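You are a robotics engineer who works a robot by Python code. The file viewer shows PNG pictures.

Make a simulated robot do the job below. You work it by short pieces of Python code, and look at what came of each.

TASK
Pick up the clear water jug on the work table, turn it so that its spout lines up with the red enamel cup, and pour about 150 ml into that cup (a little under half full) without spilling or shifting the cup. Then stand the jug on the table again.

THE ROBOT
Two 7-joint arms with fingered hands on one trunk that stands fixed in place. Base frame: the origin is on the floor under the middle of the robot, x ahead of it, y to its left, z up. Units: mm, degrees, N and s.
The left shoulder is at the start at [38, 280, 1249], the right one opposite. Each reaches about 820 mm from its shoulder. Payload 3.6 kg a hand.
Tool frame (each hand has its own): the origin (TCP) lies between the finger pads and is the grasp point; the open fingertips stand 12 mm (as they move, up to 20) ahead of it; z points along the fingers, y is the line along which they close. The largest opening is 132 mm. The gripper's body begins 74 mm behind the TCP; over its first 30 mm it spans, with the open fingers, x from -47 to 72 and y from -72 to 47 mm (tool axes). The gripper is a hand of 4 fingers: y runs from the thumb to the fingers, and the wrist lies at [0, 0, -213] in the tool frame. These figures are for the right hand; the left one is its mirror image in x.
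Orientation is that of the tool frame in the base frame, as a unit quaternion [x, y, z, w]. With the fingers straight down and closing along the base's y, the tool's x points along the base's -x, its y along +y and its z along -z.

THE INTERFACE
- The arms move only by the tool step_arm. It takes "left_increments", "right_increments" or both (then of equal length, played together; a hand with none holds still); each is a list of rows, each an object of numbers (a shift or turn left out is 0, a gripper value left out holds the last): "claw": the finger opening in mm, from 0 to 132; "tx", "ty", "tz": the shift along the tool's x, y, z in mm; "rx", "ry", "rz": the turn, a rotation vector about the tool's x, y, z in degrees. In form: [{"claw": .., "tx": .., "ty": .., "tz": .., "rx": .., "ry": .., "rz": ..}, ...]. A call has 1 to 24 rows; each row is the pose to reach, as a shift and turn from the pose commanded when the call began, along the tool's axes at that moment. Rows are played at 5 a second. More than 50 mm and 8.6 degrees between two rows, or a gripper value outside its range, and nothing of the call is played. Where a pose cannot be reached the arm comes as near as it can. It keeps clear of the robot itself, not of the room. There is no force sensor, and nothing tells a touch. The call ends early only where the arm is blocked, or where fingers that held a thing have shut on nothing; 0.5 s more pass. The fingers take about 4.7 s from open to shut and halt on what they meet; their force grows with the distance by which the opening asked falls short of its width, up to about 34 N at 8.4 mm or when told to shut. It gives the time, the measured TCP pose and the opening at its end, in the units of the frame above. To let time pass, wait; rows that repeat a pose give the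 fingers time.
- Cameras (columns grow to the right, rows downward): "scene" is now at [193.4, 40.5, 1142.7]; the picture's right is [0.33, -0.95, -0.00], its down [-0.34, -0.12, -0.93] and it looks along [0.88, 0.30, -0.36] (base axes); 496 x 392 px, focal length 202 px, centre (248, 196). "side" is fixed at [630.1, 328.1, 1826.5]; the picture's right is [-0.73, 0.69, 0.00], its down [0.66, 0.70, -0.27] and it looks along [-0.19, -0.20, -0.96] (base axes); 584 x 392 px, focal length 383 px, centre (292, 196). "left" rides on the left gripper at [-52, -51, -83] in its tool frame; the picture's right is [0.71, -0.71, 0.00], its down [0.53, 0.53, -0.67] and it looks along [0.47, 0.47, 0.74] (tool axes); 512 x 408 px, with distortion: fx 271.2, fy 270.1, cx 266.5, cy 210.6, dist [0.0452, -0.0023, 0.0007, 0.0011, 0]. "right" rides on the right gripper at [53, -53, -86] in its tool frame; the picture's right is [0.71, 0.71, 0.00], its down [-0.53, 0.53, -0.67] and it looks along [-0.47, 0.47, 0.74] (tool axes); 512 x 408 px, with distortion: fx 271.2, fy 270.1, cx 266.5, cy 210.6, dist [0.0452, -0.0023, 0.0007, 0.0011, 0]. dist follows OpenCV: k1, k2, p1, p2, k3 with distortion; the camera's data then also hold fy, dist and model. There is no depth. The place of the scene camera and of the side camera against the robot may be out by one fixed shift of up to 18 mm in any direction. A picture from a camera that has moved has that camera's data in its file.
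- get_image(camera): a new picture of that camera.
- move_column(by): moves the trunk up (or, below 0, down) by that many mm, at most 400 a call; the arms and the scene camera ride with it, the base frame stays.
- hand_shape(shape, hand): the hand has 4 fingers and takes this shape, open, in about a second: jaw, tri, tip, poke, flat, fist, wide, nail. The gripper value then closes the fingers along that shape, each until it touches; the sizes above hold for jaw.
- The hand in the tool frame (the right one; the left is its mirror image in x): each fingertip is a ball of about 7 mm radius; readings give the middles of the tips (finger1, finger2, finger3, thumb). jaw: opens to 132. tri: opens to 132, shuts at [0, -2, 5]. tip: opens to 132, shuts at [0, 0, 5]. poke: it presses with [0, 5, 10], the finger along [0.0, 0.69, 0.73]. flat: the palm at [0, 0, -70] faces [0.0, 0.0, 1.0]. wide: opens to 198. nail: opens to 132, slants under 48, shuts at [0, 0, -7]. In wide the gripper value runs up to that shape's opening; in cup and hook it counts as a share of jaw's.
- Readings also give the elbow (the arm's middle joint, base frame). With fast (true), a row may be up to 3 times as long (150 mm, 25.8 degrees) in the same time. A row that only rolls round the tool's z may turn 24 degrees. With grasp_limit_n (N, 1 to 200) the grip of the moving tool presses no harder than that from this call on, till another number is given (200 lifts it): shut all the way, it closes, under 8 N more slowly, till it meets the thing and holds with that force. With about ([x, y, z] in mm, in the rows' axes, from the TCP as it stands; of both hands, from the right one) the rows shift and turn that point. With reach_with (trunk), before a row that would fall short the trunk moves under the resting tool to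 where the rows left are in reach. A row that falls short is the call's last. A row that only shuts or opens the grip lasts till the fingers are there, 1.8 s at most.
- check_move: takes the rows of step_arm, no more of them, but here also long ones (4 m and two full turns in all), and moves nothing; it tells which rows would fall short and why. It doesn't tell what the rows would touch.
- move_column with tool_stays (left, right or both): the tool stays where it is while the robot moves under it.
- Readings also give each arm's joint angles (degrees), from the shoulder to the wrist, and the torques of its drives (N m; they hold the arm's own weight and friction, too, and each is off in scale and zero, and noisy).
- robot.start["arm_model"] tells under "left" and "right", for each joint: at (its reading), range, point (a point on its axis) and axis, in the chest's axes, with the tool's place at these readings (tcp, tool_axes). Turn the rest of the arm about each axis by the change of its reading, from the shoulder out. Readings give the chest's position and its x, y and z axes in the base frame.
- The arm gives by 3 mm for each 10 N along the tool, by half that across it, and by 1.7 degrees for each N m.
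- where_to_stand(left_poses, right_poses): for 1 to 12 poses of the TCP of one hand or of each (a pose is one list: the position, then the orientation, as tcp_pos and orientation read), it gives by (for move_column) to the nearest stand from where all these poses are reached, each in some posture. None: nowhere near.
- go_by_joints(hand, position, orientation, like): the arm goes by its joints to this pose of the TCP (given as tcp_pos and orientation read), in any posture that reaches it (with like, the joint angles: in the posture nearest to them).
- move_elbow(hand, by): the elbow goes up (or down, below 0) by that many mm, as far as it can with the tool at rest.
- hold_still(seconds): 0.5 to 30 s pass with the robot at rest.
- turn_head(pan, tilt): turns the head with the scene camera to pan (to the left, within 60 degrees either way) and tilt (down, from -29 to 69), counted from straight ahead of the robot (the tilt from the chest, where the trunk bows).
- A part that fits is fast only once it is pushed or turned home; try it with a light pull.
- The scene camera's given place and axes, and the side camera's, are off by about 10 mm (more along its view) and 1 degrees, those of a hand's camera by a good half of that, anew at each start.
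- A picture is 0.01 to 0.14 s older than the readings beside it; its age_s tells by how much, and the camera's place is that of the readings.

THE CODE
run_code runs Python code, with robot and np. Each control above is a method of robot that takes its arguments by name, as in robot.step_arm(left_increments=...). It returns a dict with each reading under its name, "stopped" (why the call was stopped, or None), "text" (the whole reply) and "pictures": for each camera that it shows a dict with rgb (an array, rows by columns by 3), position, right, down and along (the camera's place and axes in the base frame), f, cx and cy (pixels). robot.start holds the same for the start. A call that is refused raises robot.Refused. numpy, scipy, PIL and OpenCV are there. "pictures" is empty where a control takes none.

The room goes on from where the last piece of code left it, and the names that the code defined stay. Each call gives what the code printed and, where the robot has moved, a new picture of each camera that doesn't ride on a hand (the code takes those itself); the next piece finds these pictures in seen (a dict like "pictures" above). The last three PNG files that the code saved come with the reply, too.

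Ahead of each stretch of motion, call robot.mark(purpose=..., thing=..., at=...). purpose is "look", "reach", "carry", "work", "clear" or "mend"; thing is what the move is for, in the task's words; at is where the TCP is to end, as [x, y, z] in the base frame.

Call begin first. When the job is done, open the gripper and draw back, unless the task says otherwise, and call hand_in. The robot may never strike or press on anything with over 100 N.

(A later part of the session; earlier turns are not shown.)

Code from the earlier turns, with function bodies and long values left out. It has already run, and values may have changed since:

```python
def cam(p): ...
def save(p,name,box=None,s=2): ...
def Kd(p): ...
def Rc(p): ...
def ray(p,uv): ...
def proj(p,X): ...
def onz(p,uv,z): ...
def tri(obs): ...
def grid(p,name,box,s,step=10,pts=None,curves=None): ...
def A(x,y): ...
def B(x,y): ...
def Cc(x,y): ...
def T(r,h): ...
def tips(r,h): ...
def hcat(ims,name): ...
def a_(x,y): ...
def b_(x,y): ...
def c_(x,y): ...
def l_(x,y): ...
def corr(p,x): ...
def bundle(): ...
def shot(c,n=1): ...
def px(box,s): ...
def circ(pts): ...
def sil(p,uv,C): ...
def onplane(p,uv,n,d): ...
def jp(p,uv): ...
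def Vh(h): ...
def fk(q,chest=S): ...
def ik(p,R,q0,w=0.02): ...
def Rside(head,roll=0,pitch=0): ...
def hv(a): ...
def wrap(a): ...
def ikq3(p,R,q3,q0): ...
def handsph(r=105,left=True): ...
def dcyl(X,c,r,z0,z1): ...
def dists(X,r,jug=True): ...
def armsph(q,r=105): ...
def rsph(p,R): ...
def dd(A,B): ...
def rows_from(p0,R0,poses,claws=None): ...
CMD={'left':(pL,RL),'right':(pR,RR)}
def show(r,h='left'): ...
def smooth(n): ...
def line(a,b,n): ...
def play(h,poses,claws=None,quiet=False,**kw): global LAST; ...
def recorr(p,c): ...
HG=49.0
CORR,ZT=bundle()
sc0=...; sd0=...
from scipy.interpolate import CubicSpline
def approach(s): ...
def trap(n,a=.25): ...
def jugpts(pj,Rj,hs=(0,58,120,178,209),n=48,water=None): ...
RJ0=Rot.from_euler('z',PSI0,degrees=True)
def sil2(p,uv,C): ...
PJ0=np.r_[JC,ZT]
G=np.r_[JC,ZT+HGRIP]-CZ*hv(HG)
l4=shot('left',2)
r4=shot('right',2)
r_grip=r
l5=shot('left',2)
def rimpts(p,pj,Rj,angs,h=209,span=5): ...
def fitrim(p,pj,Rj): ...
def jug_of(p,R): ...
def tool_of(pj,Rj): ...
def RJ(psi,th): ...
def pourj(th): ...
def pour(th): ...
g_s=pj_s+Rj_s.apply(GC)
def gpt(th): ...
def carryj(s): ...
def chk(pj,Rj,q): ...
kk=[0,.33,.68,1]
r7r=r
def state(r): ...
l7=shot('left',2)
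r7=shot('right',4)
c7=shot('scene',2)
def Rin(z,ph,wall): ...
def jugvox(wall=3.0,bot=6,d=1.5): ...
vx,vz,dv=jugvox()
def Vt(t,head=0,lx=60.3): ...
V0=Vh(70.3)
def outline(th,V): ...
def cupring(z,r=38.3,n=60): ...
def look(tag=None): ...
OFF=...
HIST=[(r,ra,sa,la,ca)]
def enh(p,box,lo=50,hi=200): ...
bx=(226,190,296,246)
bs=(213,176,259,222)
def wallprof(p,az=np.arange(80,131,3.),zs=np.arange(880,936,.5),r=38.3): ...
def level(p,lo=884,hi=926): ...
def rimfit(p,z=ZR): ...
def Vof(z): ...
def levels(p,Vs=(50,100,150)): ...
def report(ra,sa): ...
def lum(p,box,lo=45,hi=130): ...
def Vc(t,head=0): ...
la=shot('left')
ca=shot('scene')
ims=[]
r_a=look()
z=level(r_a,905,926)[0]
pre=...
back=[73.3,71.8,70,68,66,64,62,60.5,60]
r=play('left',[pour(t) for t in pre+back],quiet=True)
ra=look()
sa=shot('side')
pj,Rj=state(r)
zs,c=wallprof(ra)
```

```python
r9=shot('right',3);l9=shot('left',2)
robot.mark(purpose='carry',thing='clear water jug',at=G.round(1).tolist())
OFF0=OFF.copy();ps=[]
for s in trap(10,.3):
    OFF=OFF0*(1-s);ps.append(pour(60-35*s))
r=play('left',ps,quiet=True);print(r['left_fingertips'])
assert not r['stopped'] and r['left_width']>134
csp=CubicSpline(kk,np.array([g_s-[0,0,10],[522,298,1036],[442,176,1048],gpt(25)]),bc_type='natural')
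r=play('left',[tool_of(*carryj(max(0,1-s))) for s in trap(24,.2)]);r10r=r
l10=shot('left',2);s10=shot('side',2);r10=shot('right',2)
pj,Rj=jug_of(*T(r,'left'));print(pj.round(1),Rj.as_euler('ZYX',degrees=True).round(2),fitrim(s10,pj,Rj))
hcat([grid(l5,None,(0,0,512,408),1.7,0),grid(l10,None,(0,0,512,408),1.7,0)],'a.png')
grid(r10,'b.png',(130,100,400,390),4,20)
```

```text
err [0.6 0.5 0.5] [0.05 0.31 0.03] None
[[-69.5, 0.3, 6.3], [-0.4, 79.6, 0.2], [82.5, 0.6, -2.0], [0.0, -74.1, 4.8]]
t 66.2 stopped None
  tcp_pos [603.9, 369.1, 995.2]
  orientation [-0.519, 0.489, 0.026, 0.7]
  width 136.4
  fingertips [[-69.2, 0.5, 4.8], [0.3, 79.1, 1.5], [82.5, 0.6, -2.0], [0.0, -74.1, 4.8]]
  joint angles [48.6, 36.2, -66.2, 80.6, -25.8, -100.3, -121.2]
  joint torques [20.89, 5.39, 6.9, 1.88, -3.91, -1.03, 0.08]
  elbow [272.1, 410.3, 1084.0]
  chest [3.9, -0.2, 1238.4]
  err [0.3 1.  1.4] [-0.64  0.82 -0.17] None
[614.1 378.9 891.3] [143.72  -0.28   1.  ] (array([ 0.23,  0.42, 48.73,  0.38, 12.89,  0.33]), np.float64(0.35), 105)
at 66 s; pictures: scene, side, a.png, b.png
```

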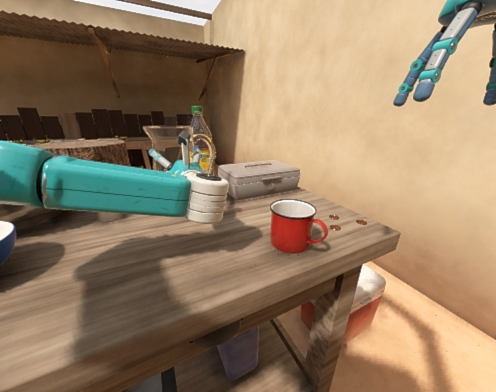

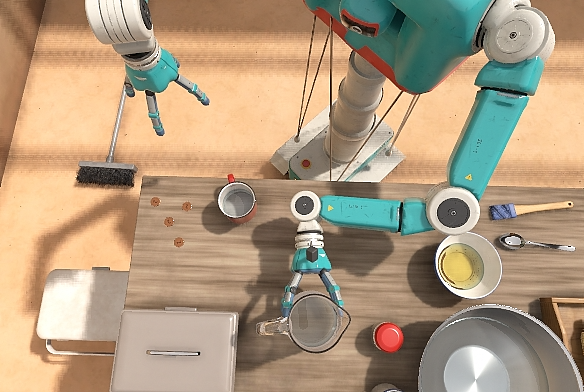

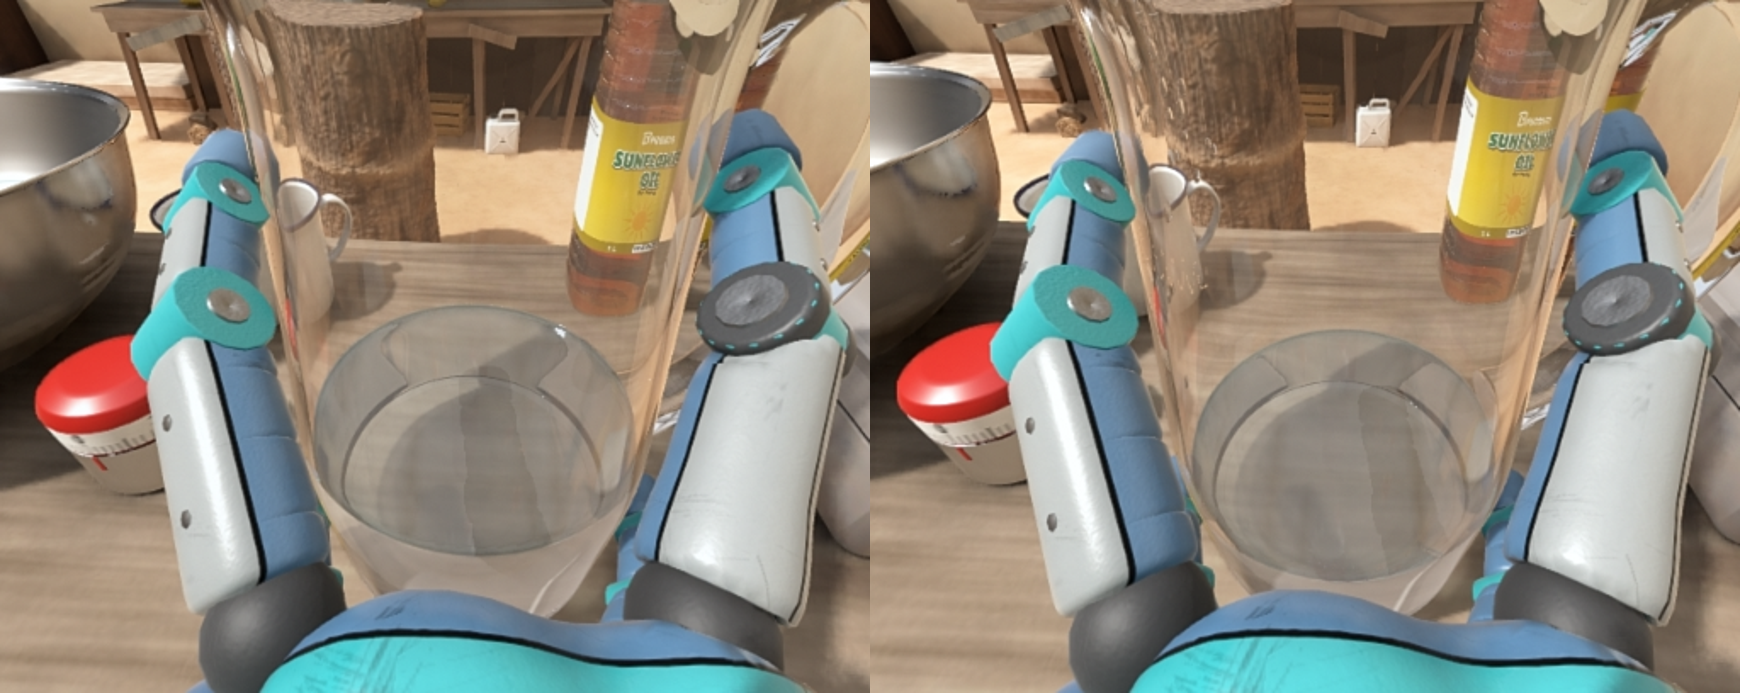

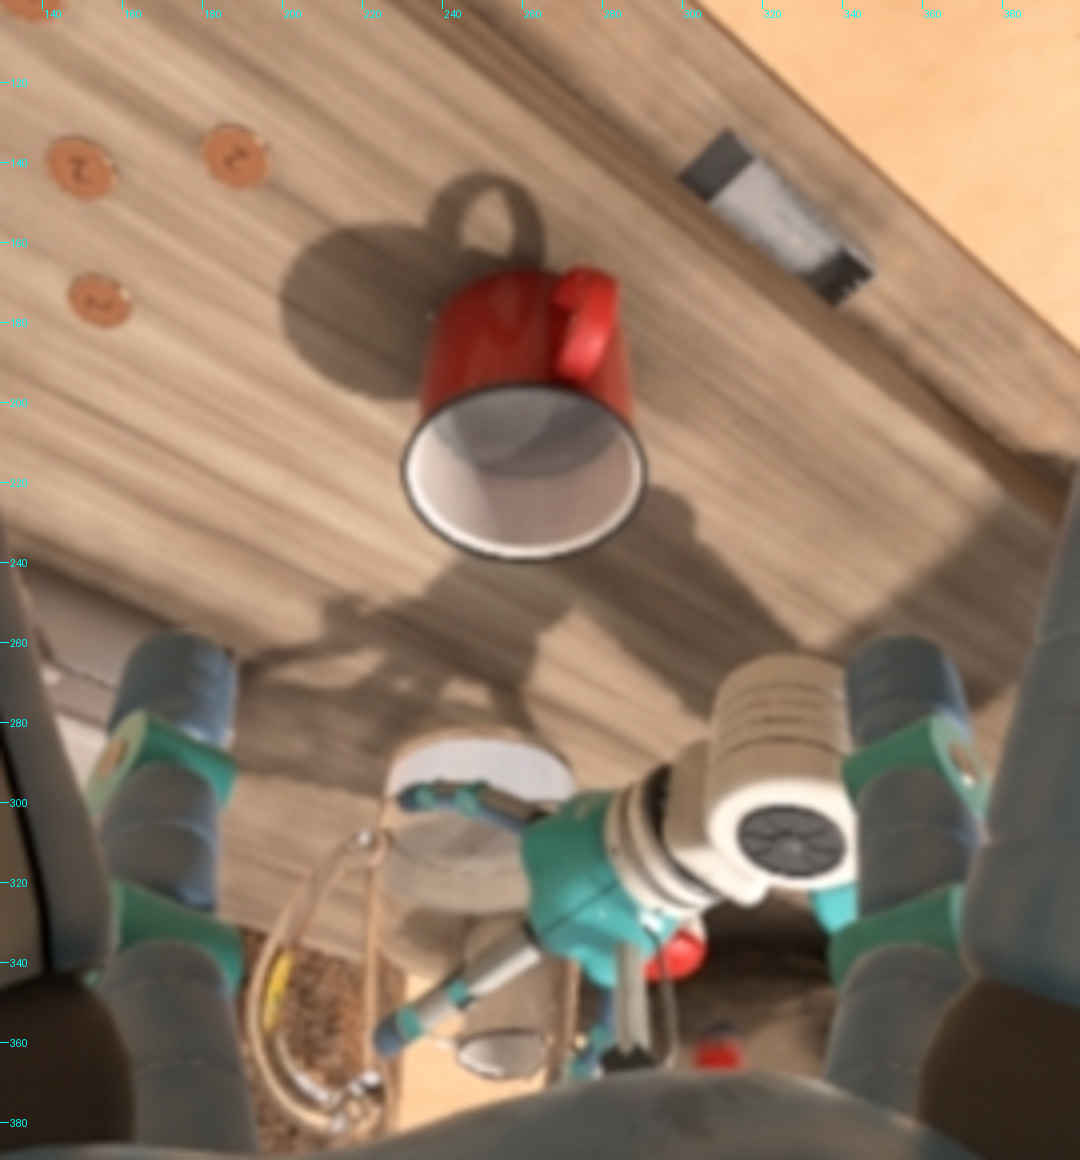

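```python
r=play('left',line(CMD['left'],(G-[0,0,2.0],Rside(HG)),7));r11r=r
l11=shot('left',2);r11=shot('right',2)
hcat([grid(l4,None,(0,0,512,408),1.7,0),grid(l11,None,(0,0,512,408),1.7,0)],'a.png')
hcat([grid(r4,None,(190,250,340,390),5,10),grid(r11,None,(190,250,340,390),5,10)],'b.png')
```

```text
t 68.2 stopped None
  tcp_pos [603.7, 369.5, 983.5]
  orientation [-0.516, 0.485, 0.024, 0.706]
  width 136.4
  fingertips [[-69.2, 0.5, 4.8], [-0.2, 78.8, 0.7], [82.5, 0.6, -2.0], [0.0, -74.1, 4.8]]
  joint angles [48.0, 35.2, -66.9, 78.4, -27.0, -99.5, -119.4]
  joint torques [16.82, 4.0, 4.87, 2.2, -2.23, -0.34, 0.15]
  elbow [269.8, 409.0, 1080.4]
  chest [2.8, 0.8, 1239.4]
  err [0.1 1.4 1.7] [ 0.01  0.22 -0.28] None
at 68 s; pictures: scene, side, a.png, b.png
```

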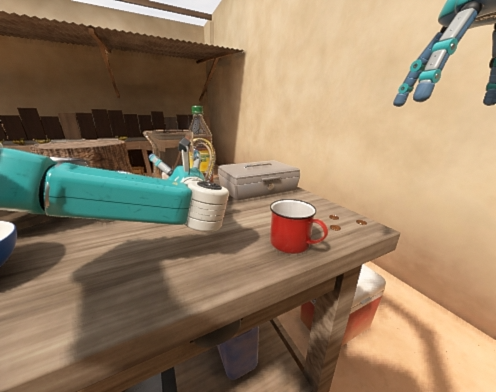

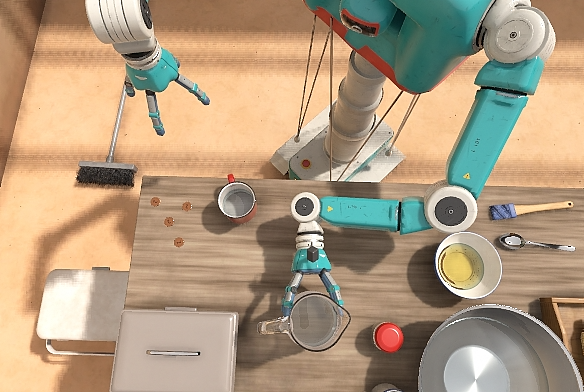

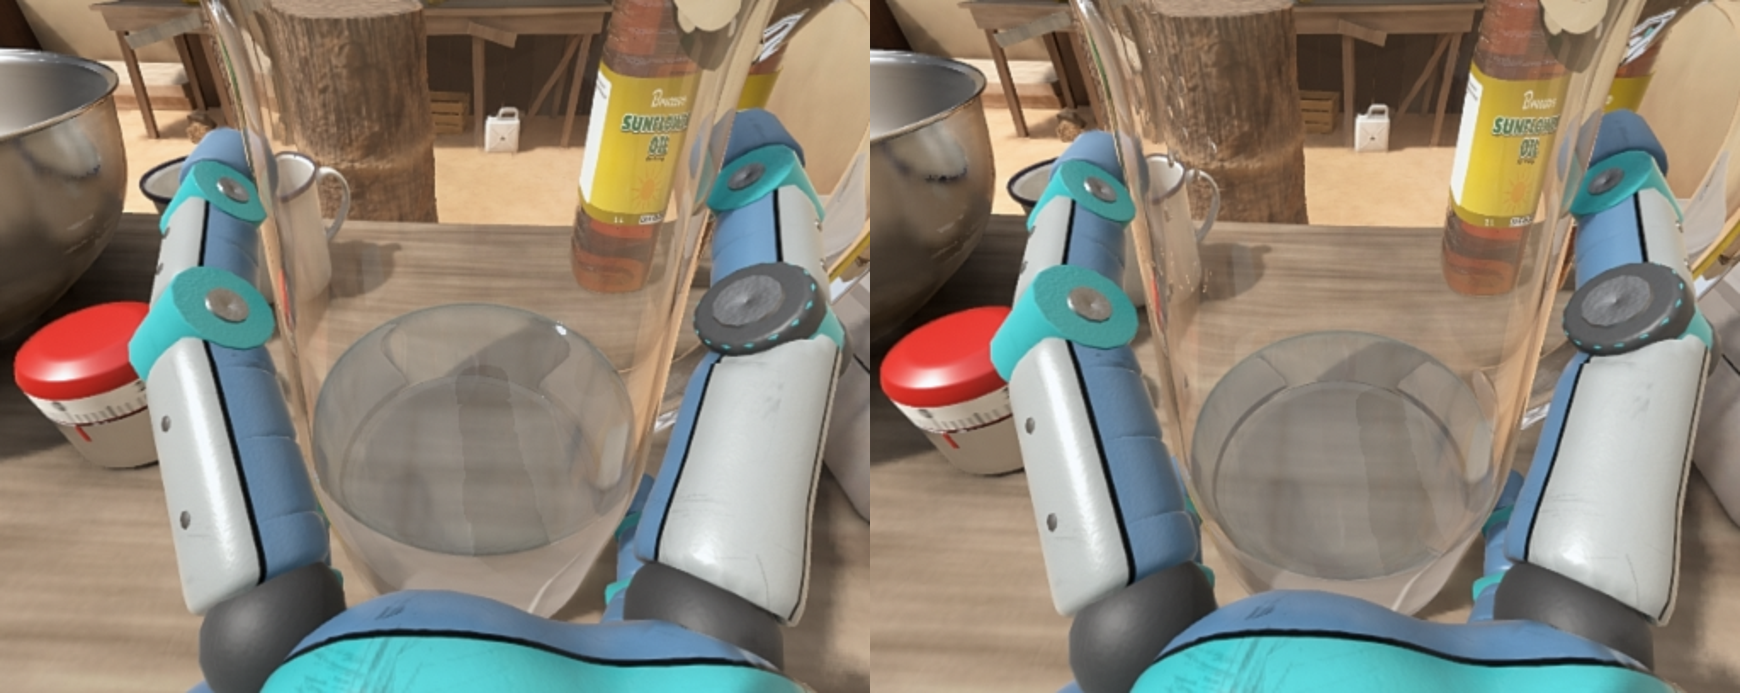

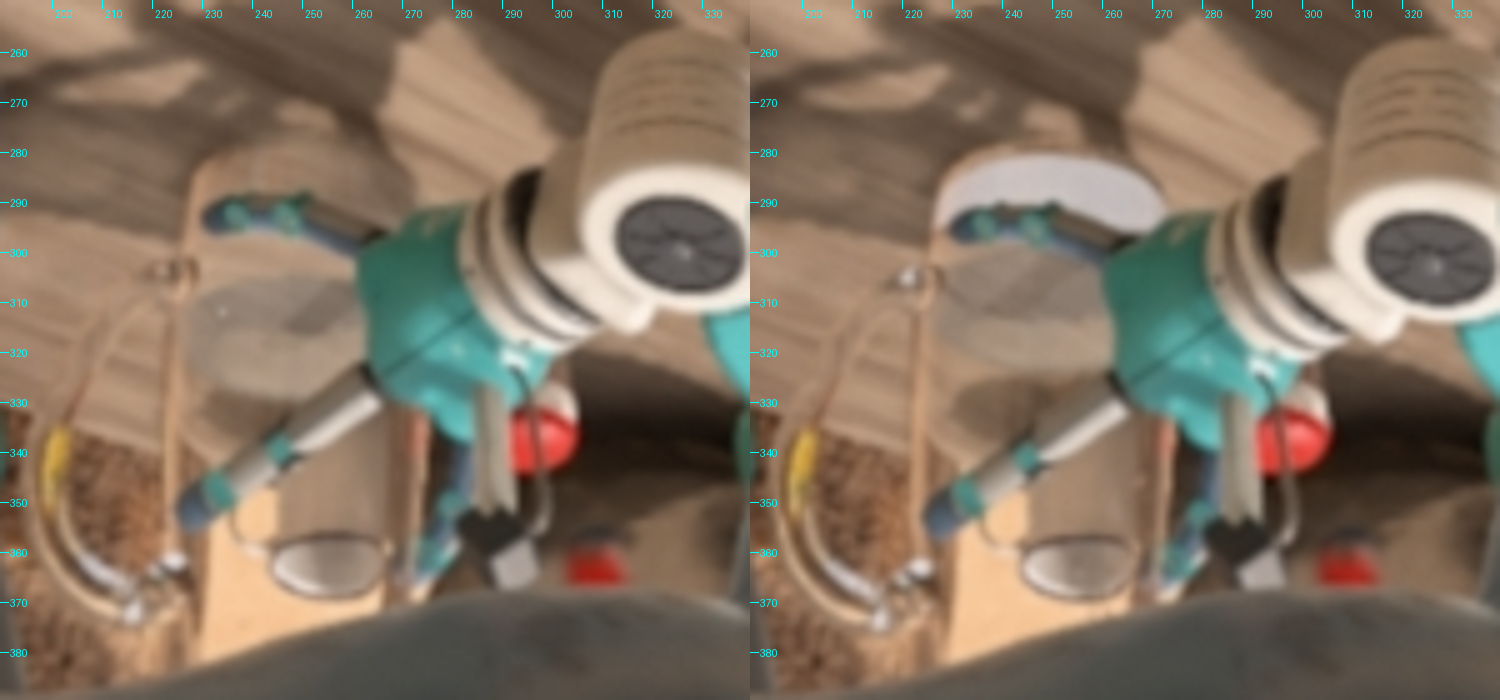

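```python
robot.mark(purpose='clear',thing='clear water jug',at=approach(.3)[0].round(1).tolist())
P_=(G-[0,0,2.8],Rside(HG))
r=play('left',[P_,P_],[None,182])
assert r['left_width']>168
ss=trap(11,.35)
r=play('left',[(approach(1-.7*s)[0]-np.array([0,0,2.8])*(1-s),approach(1-.7*s)[1]) for s in ss],[186,190,194]+[194]*8);rFr=r
lF=shot('left',3);rF=shot('right',3);sF=shot('side',3);cF=shot('scene',3)
print('cup',rimfit(sd0),rimfit(sF),'jug',fitrim(sd0,PJ0,RJ0),fitrim(sF,PJ0,RJ0))
hcat([grid(sc0,None,(130,115,340,270),4,20),grid(cF,None,(130,115,340,270),4,20)],'a.png')
hcat([grid(sF,None,(170,140,370,360),4,20),grid(rF,None,(180,130,360,350),4,20)],'b.png')
grid(lF,'c.png',(0,0,512,408),3,20)
f17=px((0,0),1.7)
for p,pts,rr in[(l4,[(473,304),(474,555),(313,440),(636,445)],r_grip),(l11,[(473,331),(474,581),(321,468),(628,470)],r11r)]:
    c0=jug_of(*T(rr,'left'))[0][:2]
    zz=np.arange(920,960,.1);e=[np.linalg.norm(np.mean([onz(p,f17(*q),z)[:2] for q in pts[:2]],0)-c0) for z in zz];z=zz[np.argmin(e)];print(round(z-ZT,1),round(Vh(z-ZT)))
```

```text
t 69.8 stopped None
  tcp_pos [603.5, 368.3, 981.3]
  orientation [-0.517, 0.482, 0.024, 0.707]
  width 185.0
  fingertips [[-96.5, 0.2, -9.7], [0.0, 99.2, -12.6], [97.8, -0.1, -11.5], [-0.3, -97.9, -12.2]]
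  joint angles [47.9, 34.6, -67.0, 77.4, -27.3, -99.4, -118.9]
  joint torques [13.88, 3.11, 4.21, 1.21, -0.8, -0.22, -0.1]
  elbow [269.6, 405.8, 1076.9]
  chest [2.5, 0.3, 1239.3]
  err [-0.1  0.2  0.3] [-0.01 -0.08 -0.05] None
t 73.1 stopped None
  tcp_pos [498.4, 289.0, 1055.5]
  orientation [-0.337, 0.647, -0.241, 0.64]
  width 196.6
  fingertips [[-100.5, 0.1, -13.8], [-0.6, 104.0, -17.3], [101.0, -0.8, -13.7], [0.2, -104.4, -17.7]]
  joint angles [43.9, 64.4, -74.6, 130.6, -30.1, -83.7, -119.4]
  joint torques [9.7, 5.37, 4.39, 1.44, -0.82, -0.11, -0.05]
  elbow [202.5, 527.5, 1150.1]
  chest [1.6, -0.5, 1239.2]
  err [ 0.6 -0.1 -1. ] [ 0.07 -0.18  0.14] None
cup [559.79  74.62  41.92] [559.79  74.62  41.95] jug (array([ 0.56,  0.31, 48.83,  0.57, 12.84,  0.34]), np.float64(0.18), 106) (array([ 0.49, -5.29, 48.87,  1.28, 12.79,  0.34]), np.float64(0.29), 105)
71.0 611
55.3 459
at 73 s; pictures: scene, side, a.png, b.png, c.png
```

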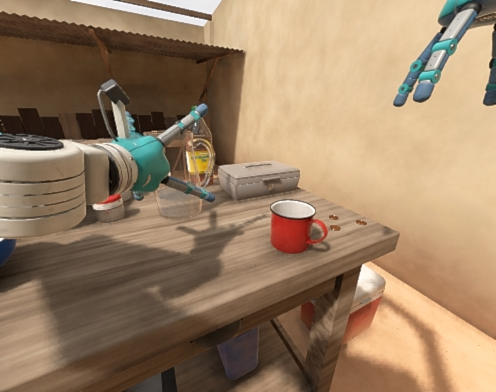

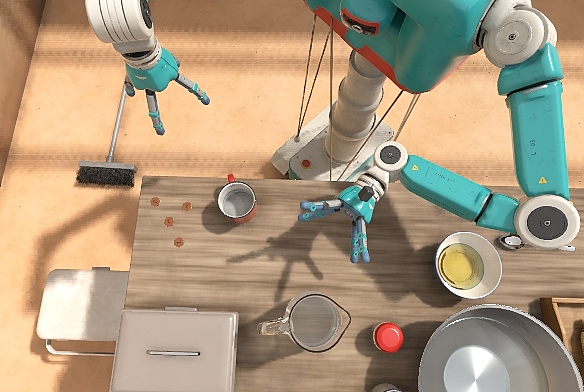

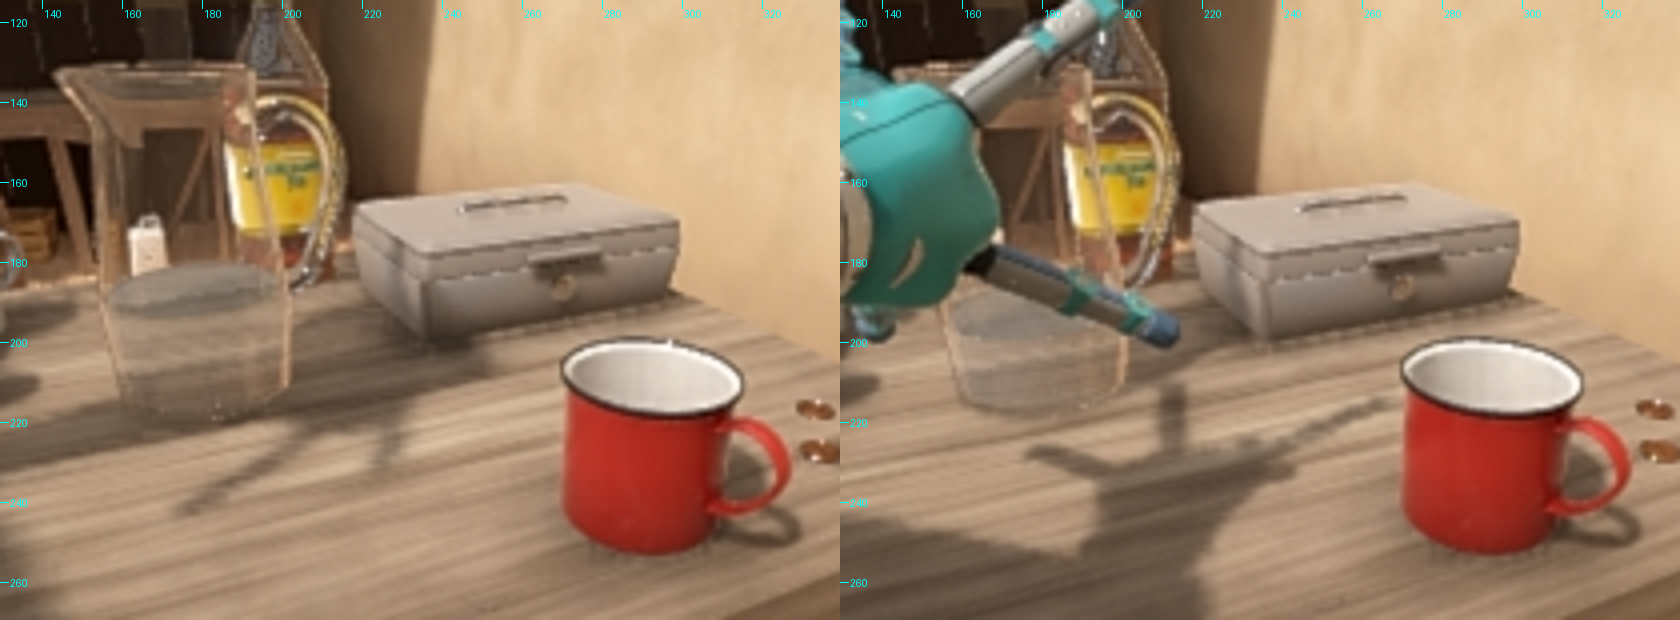

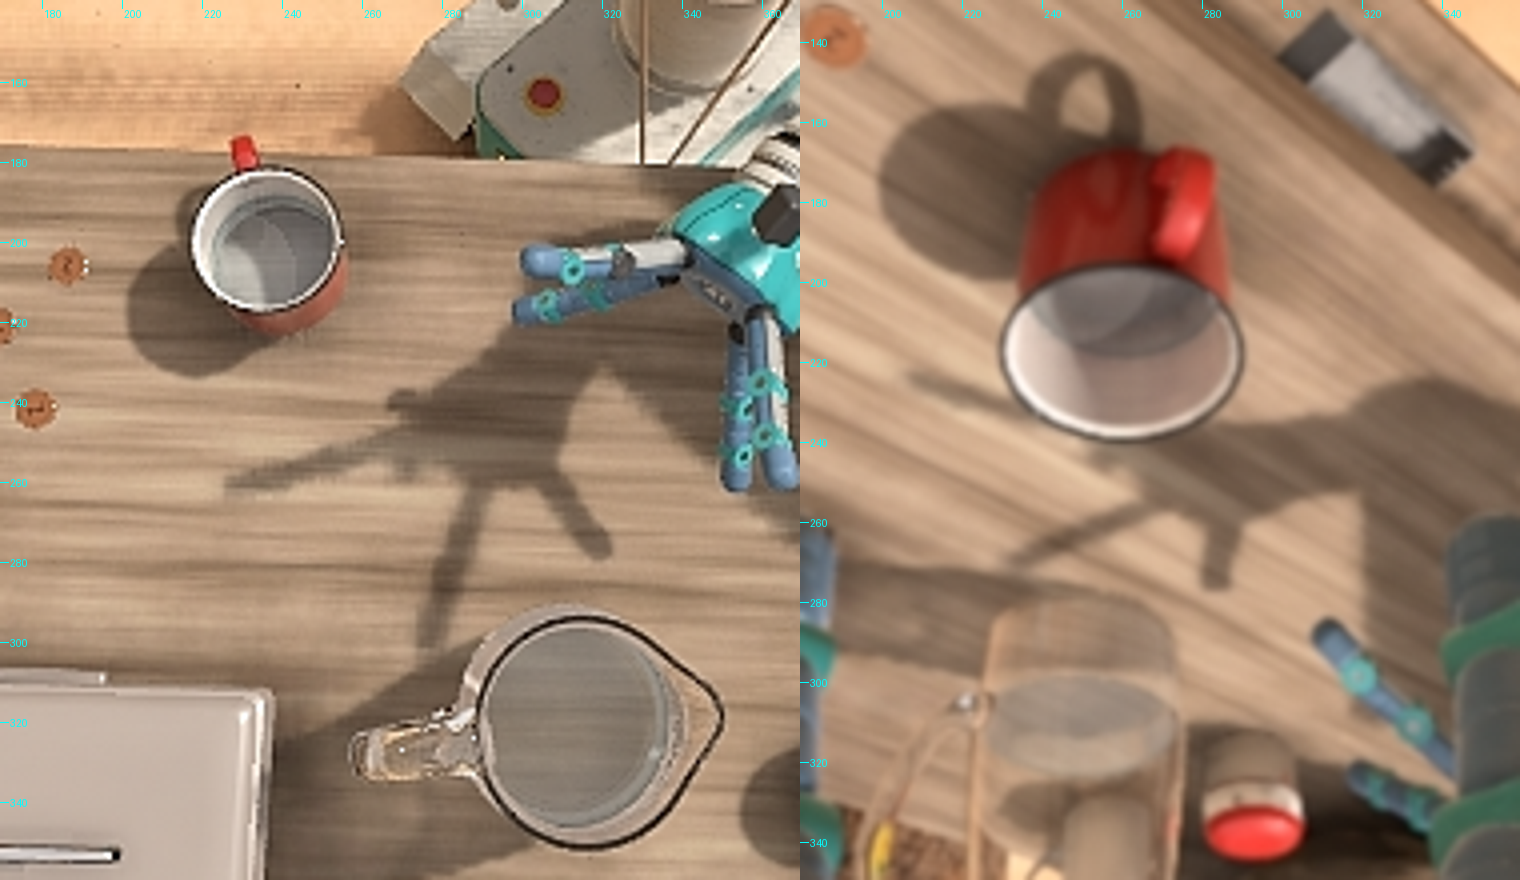

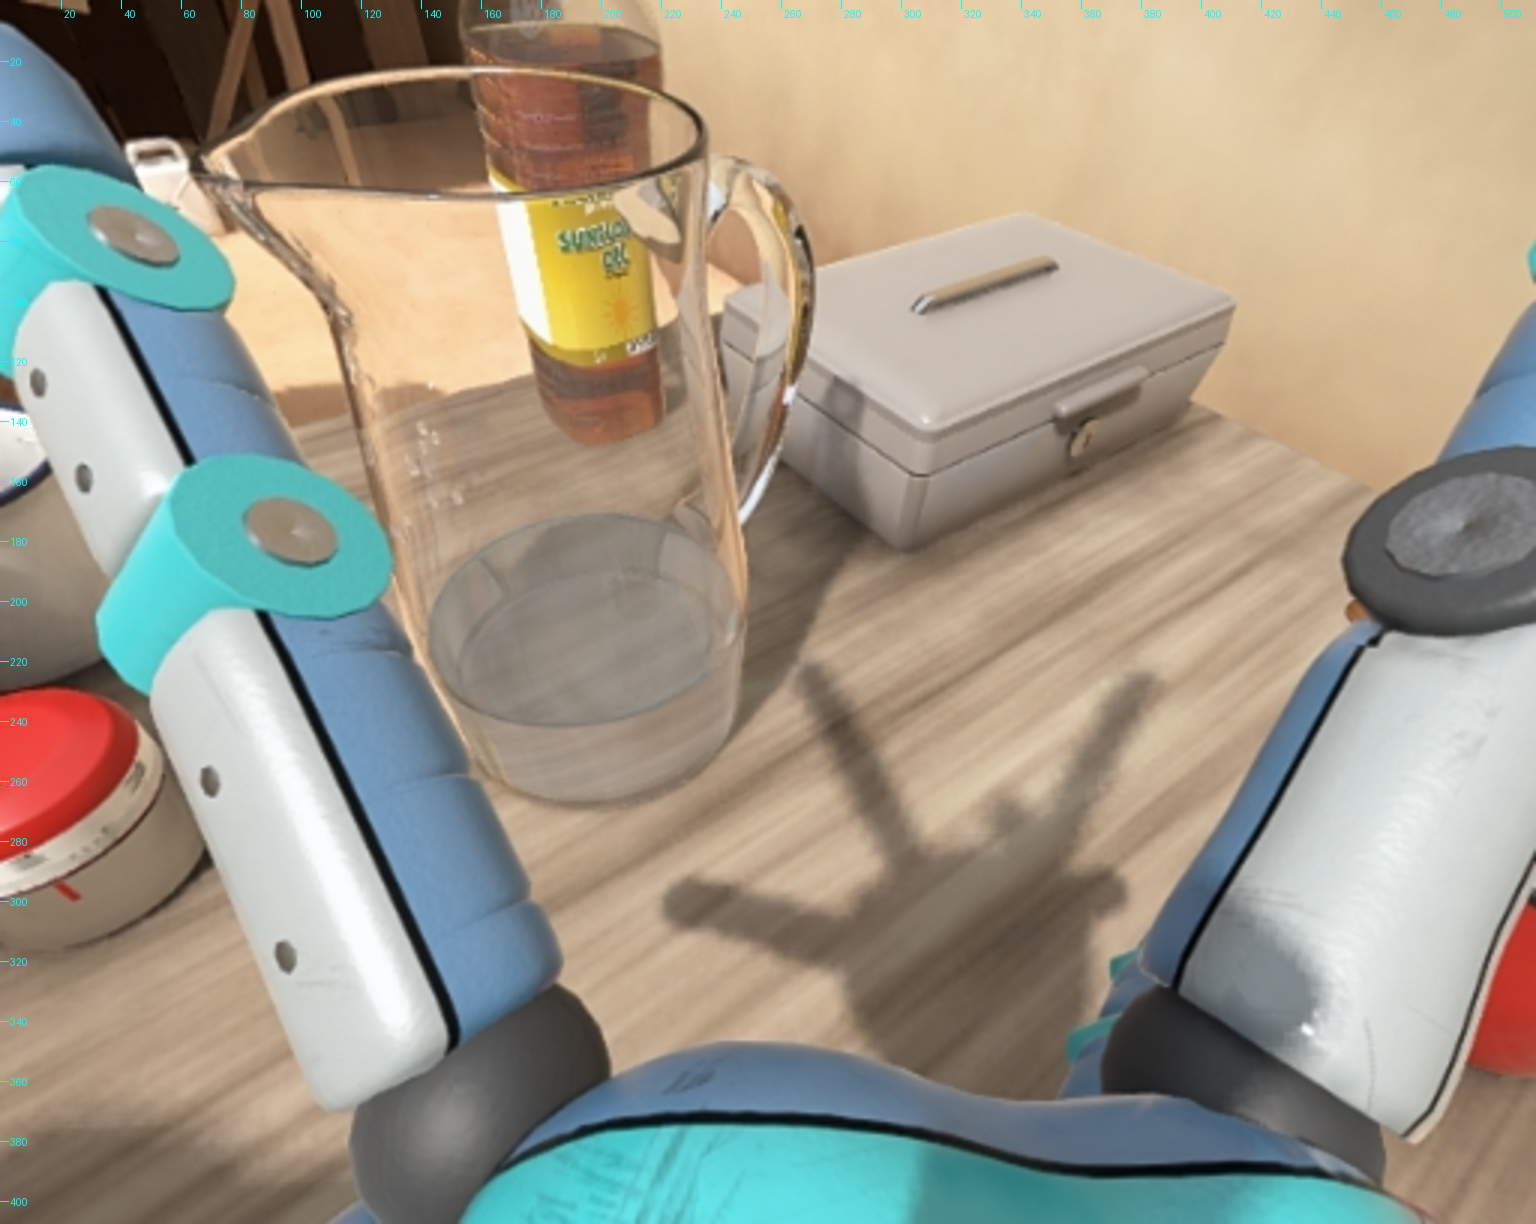

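Request:
hand_in()

```text
Handed in.
```

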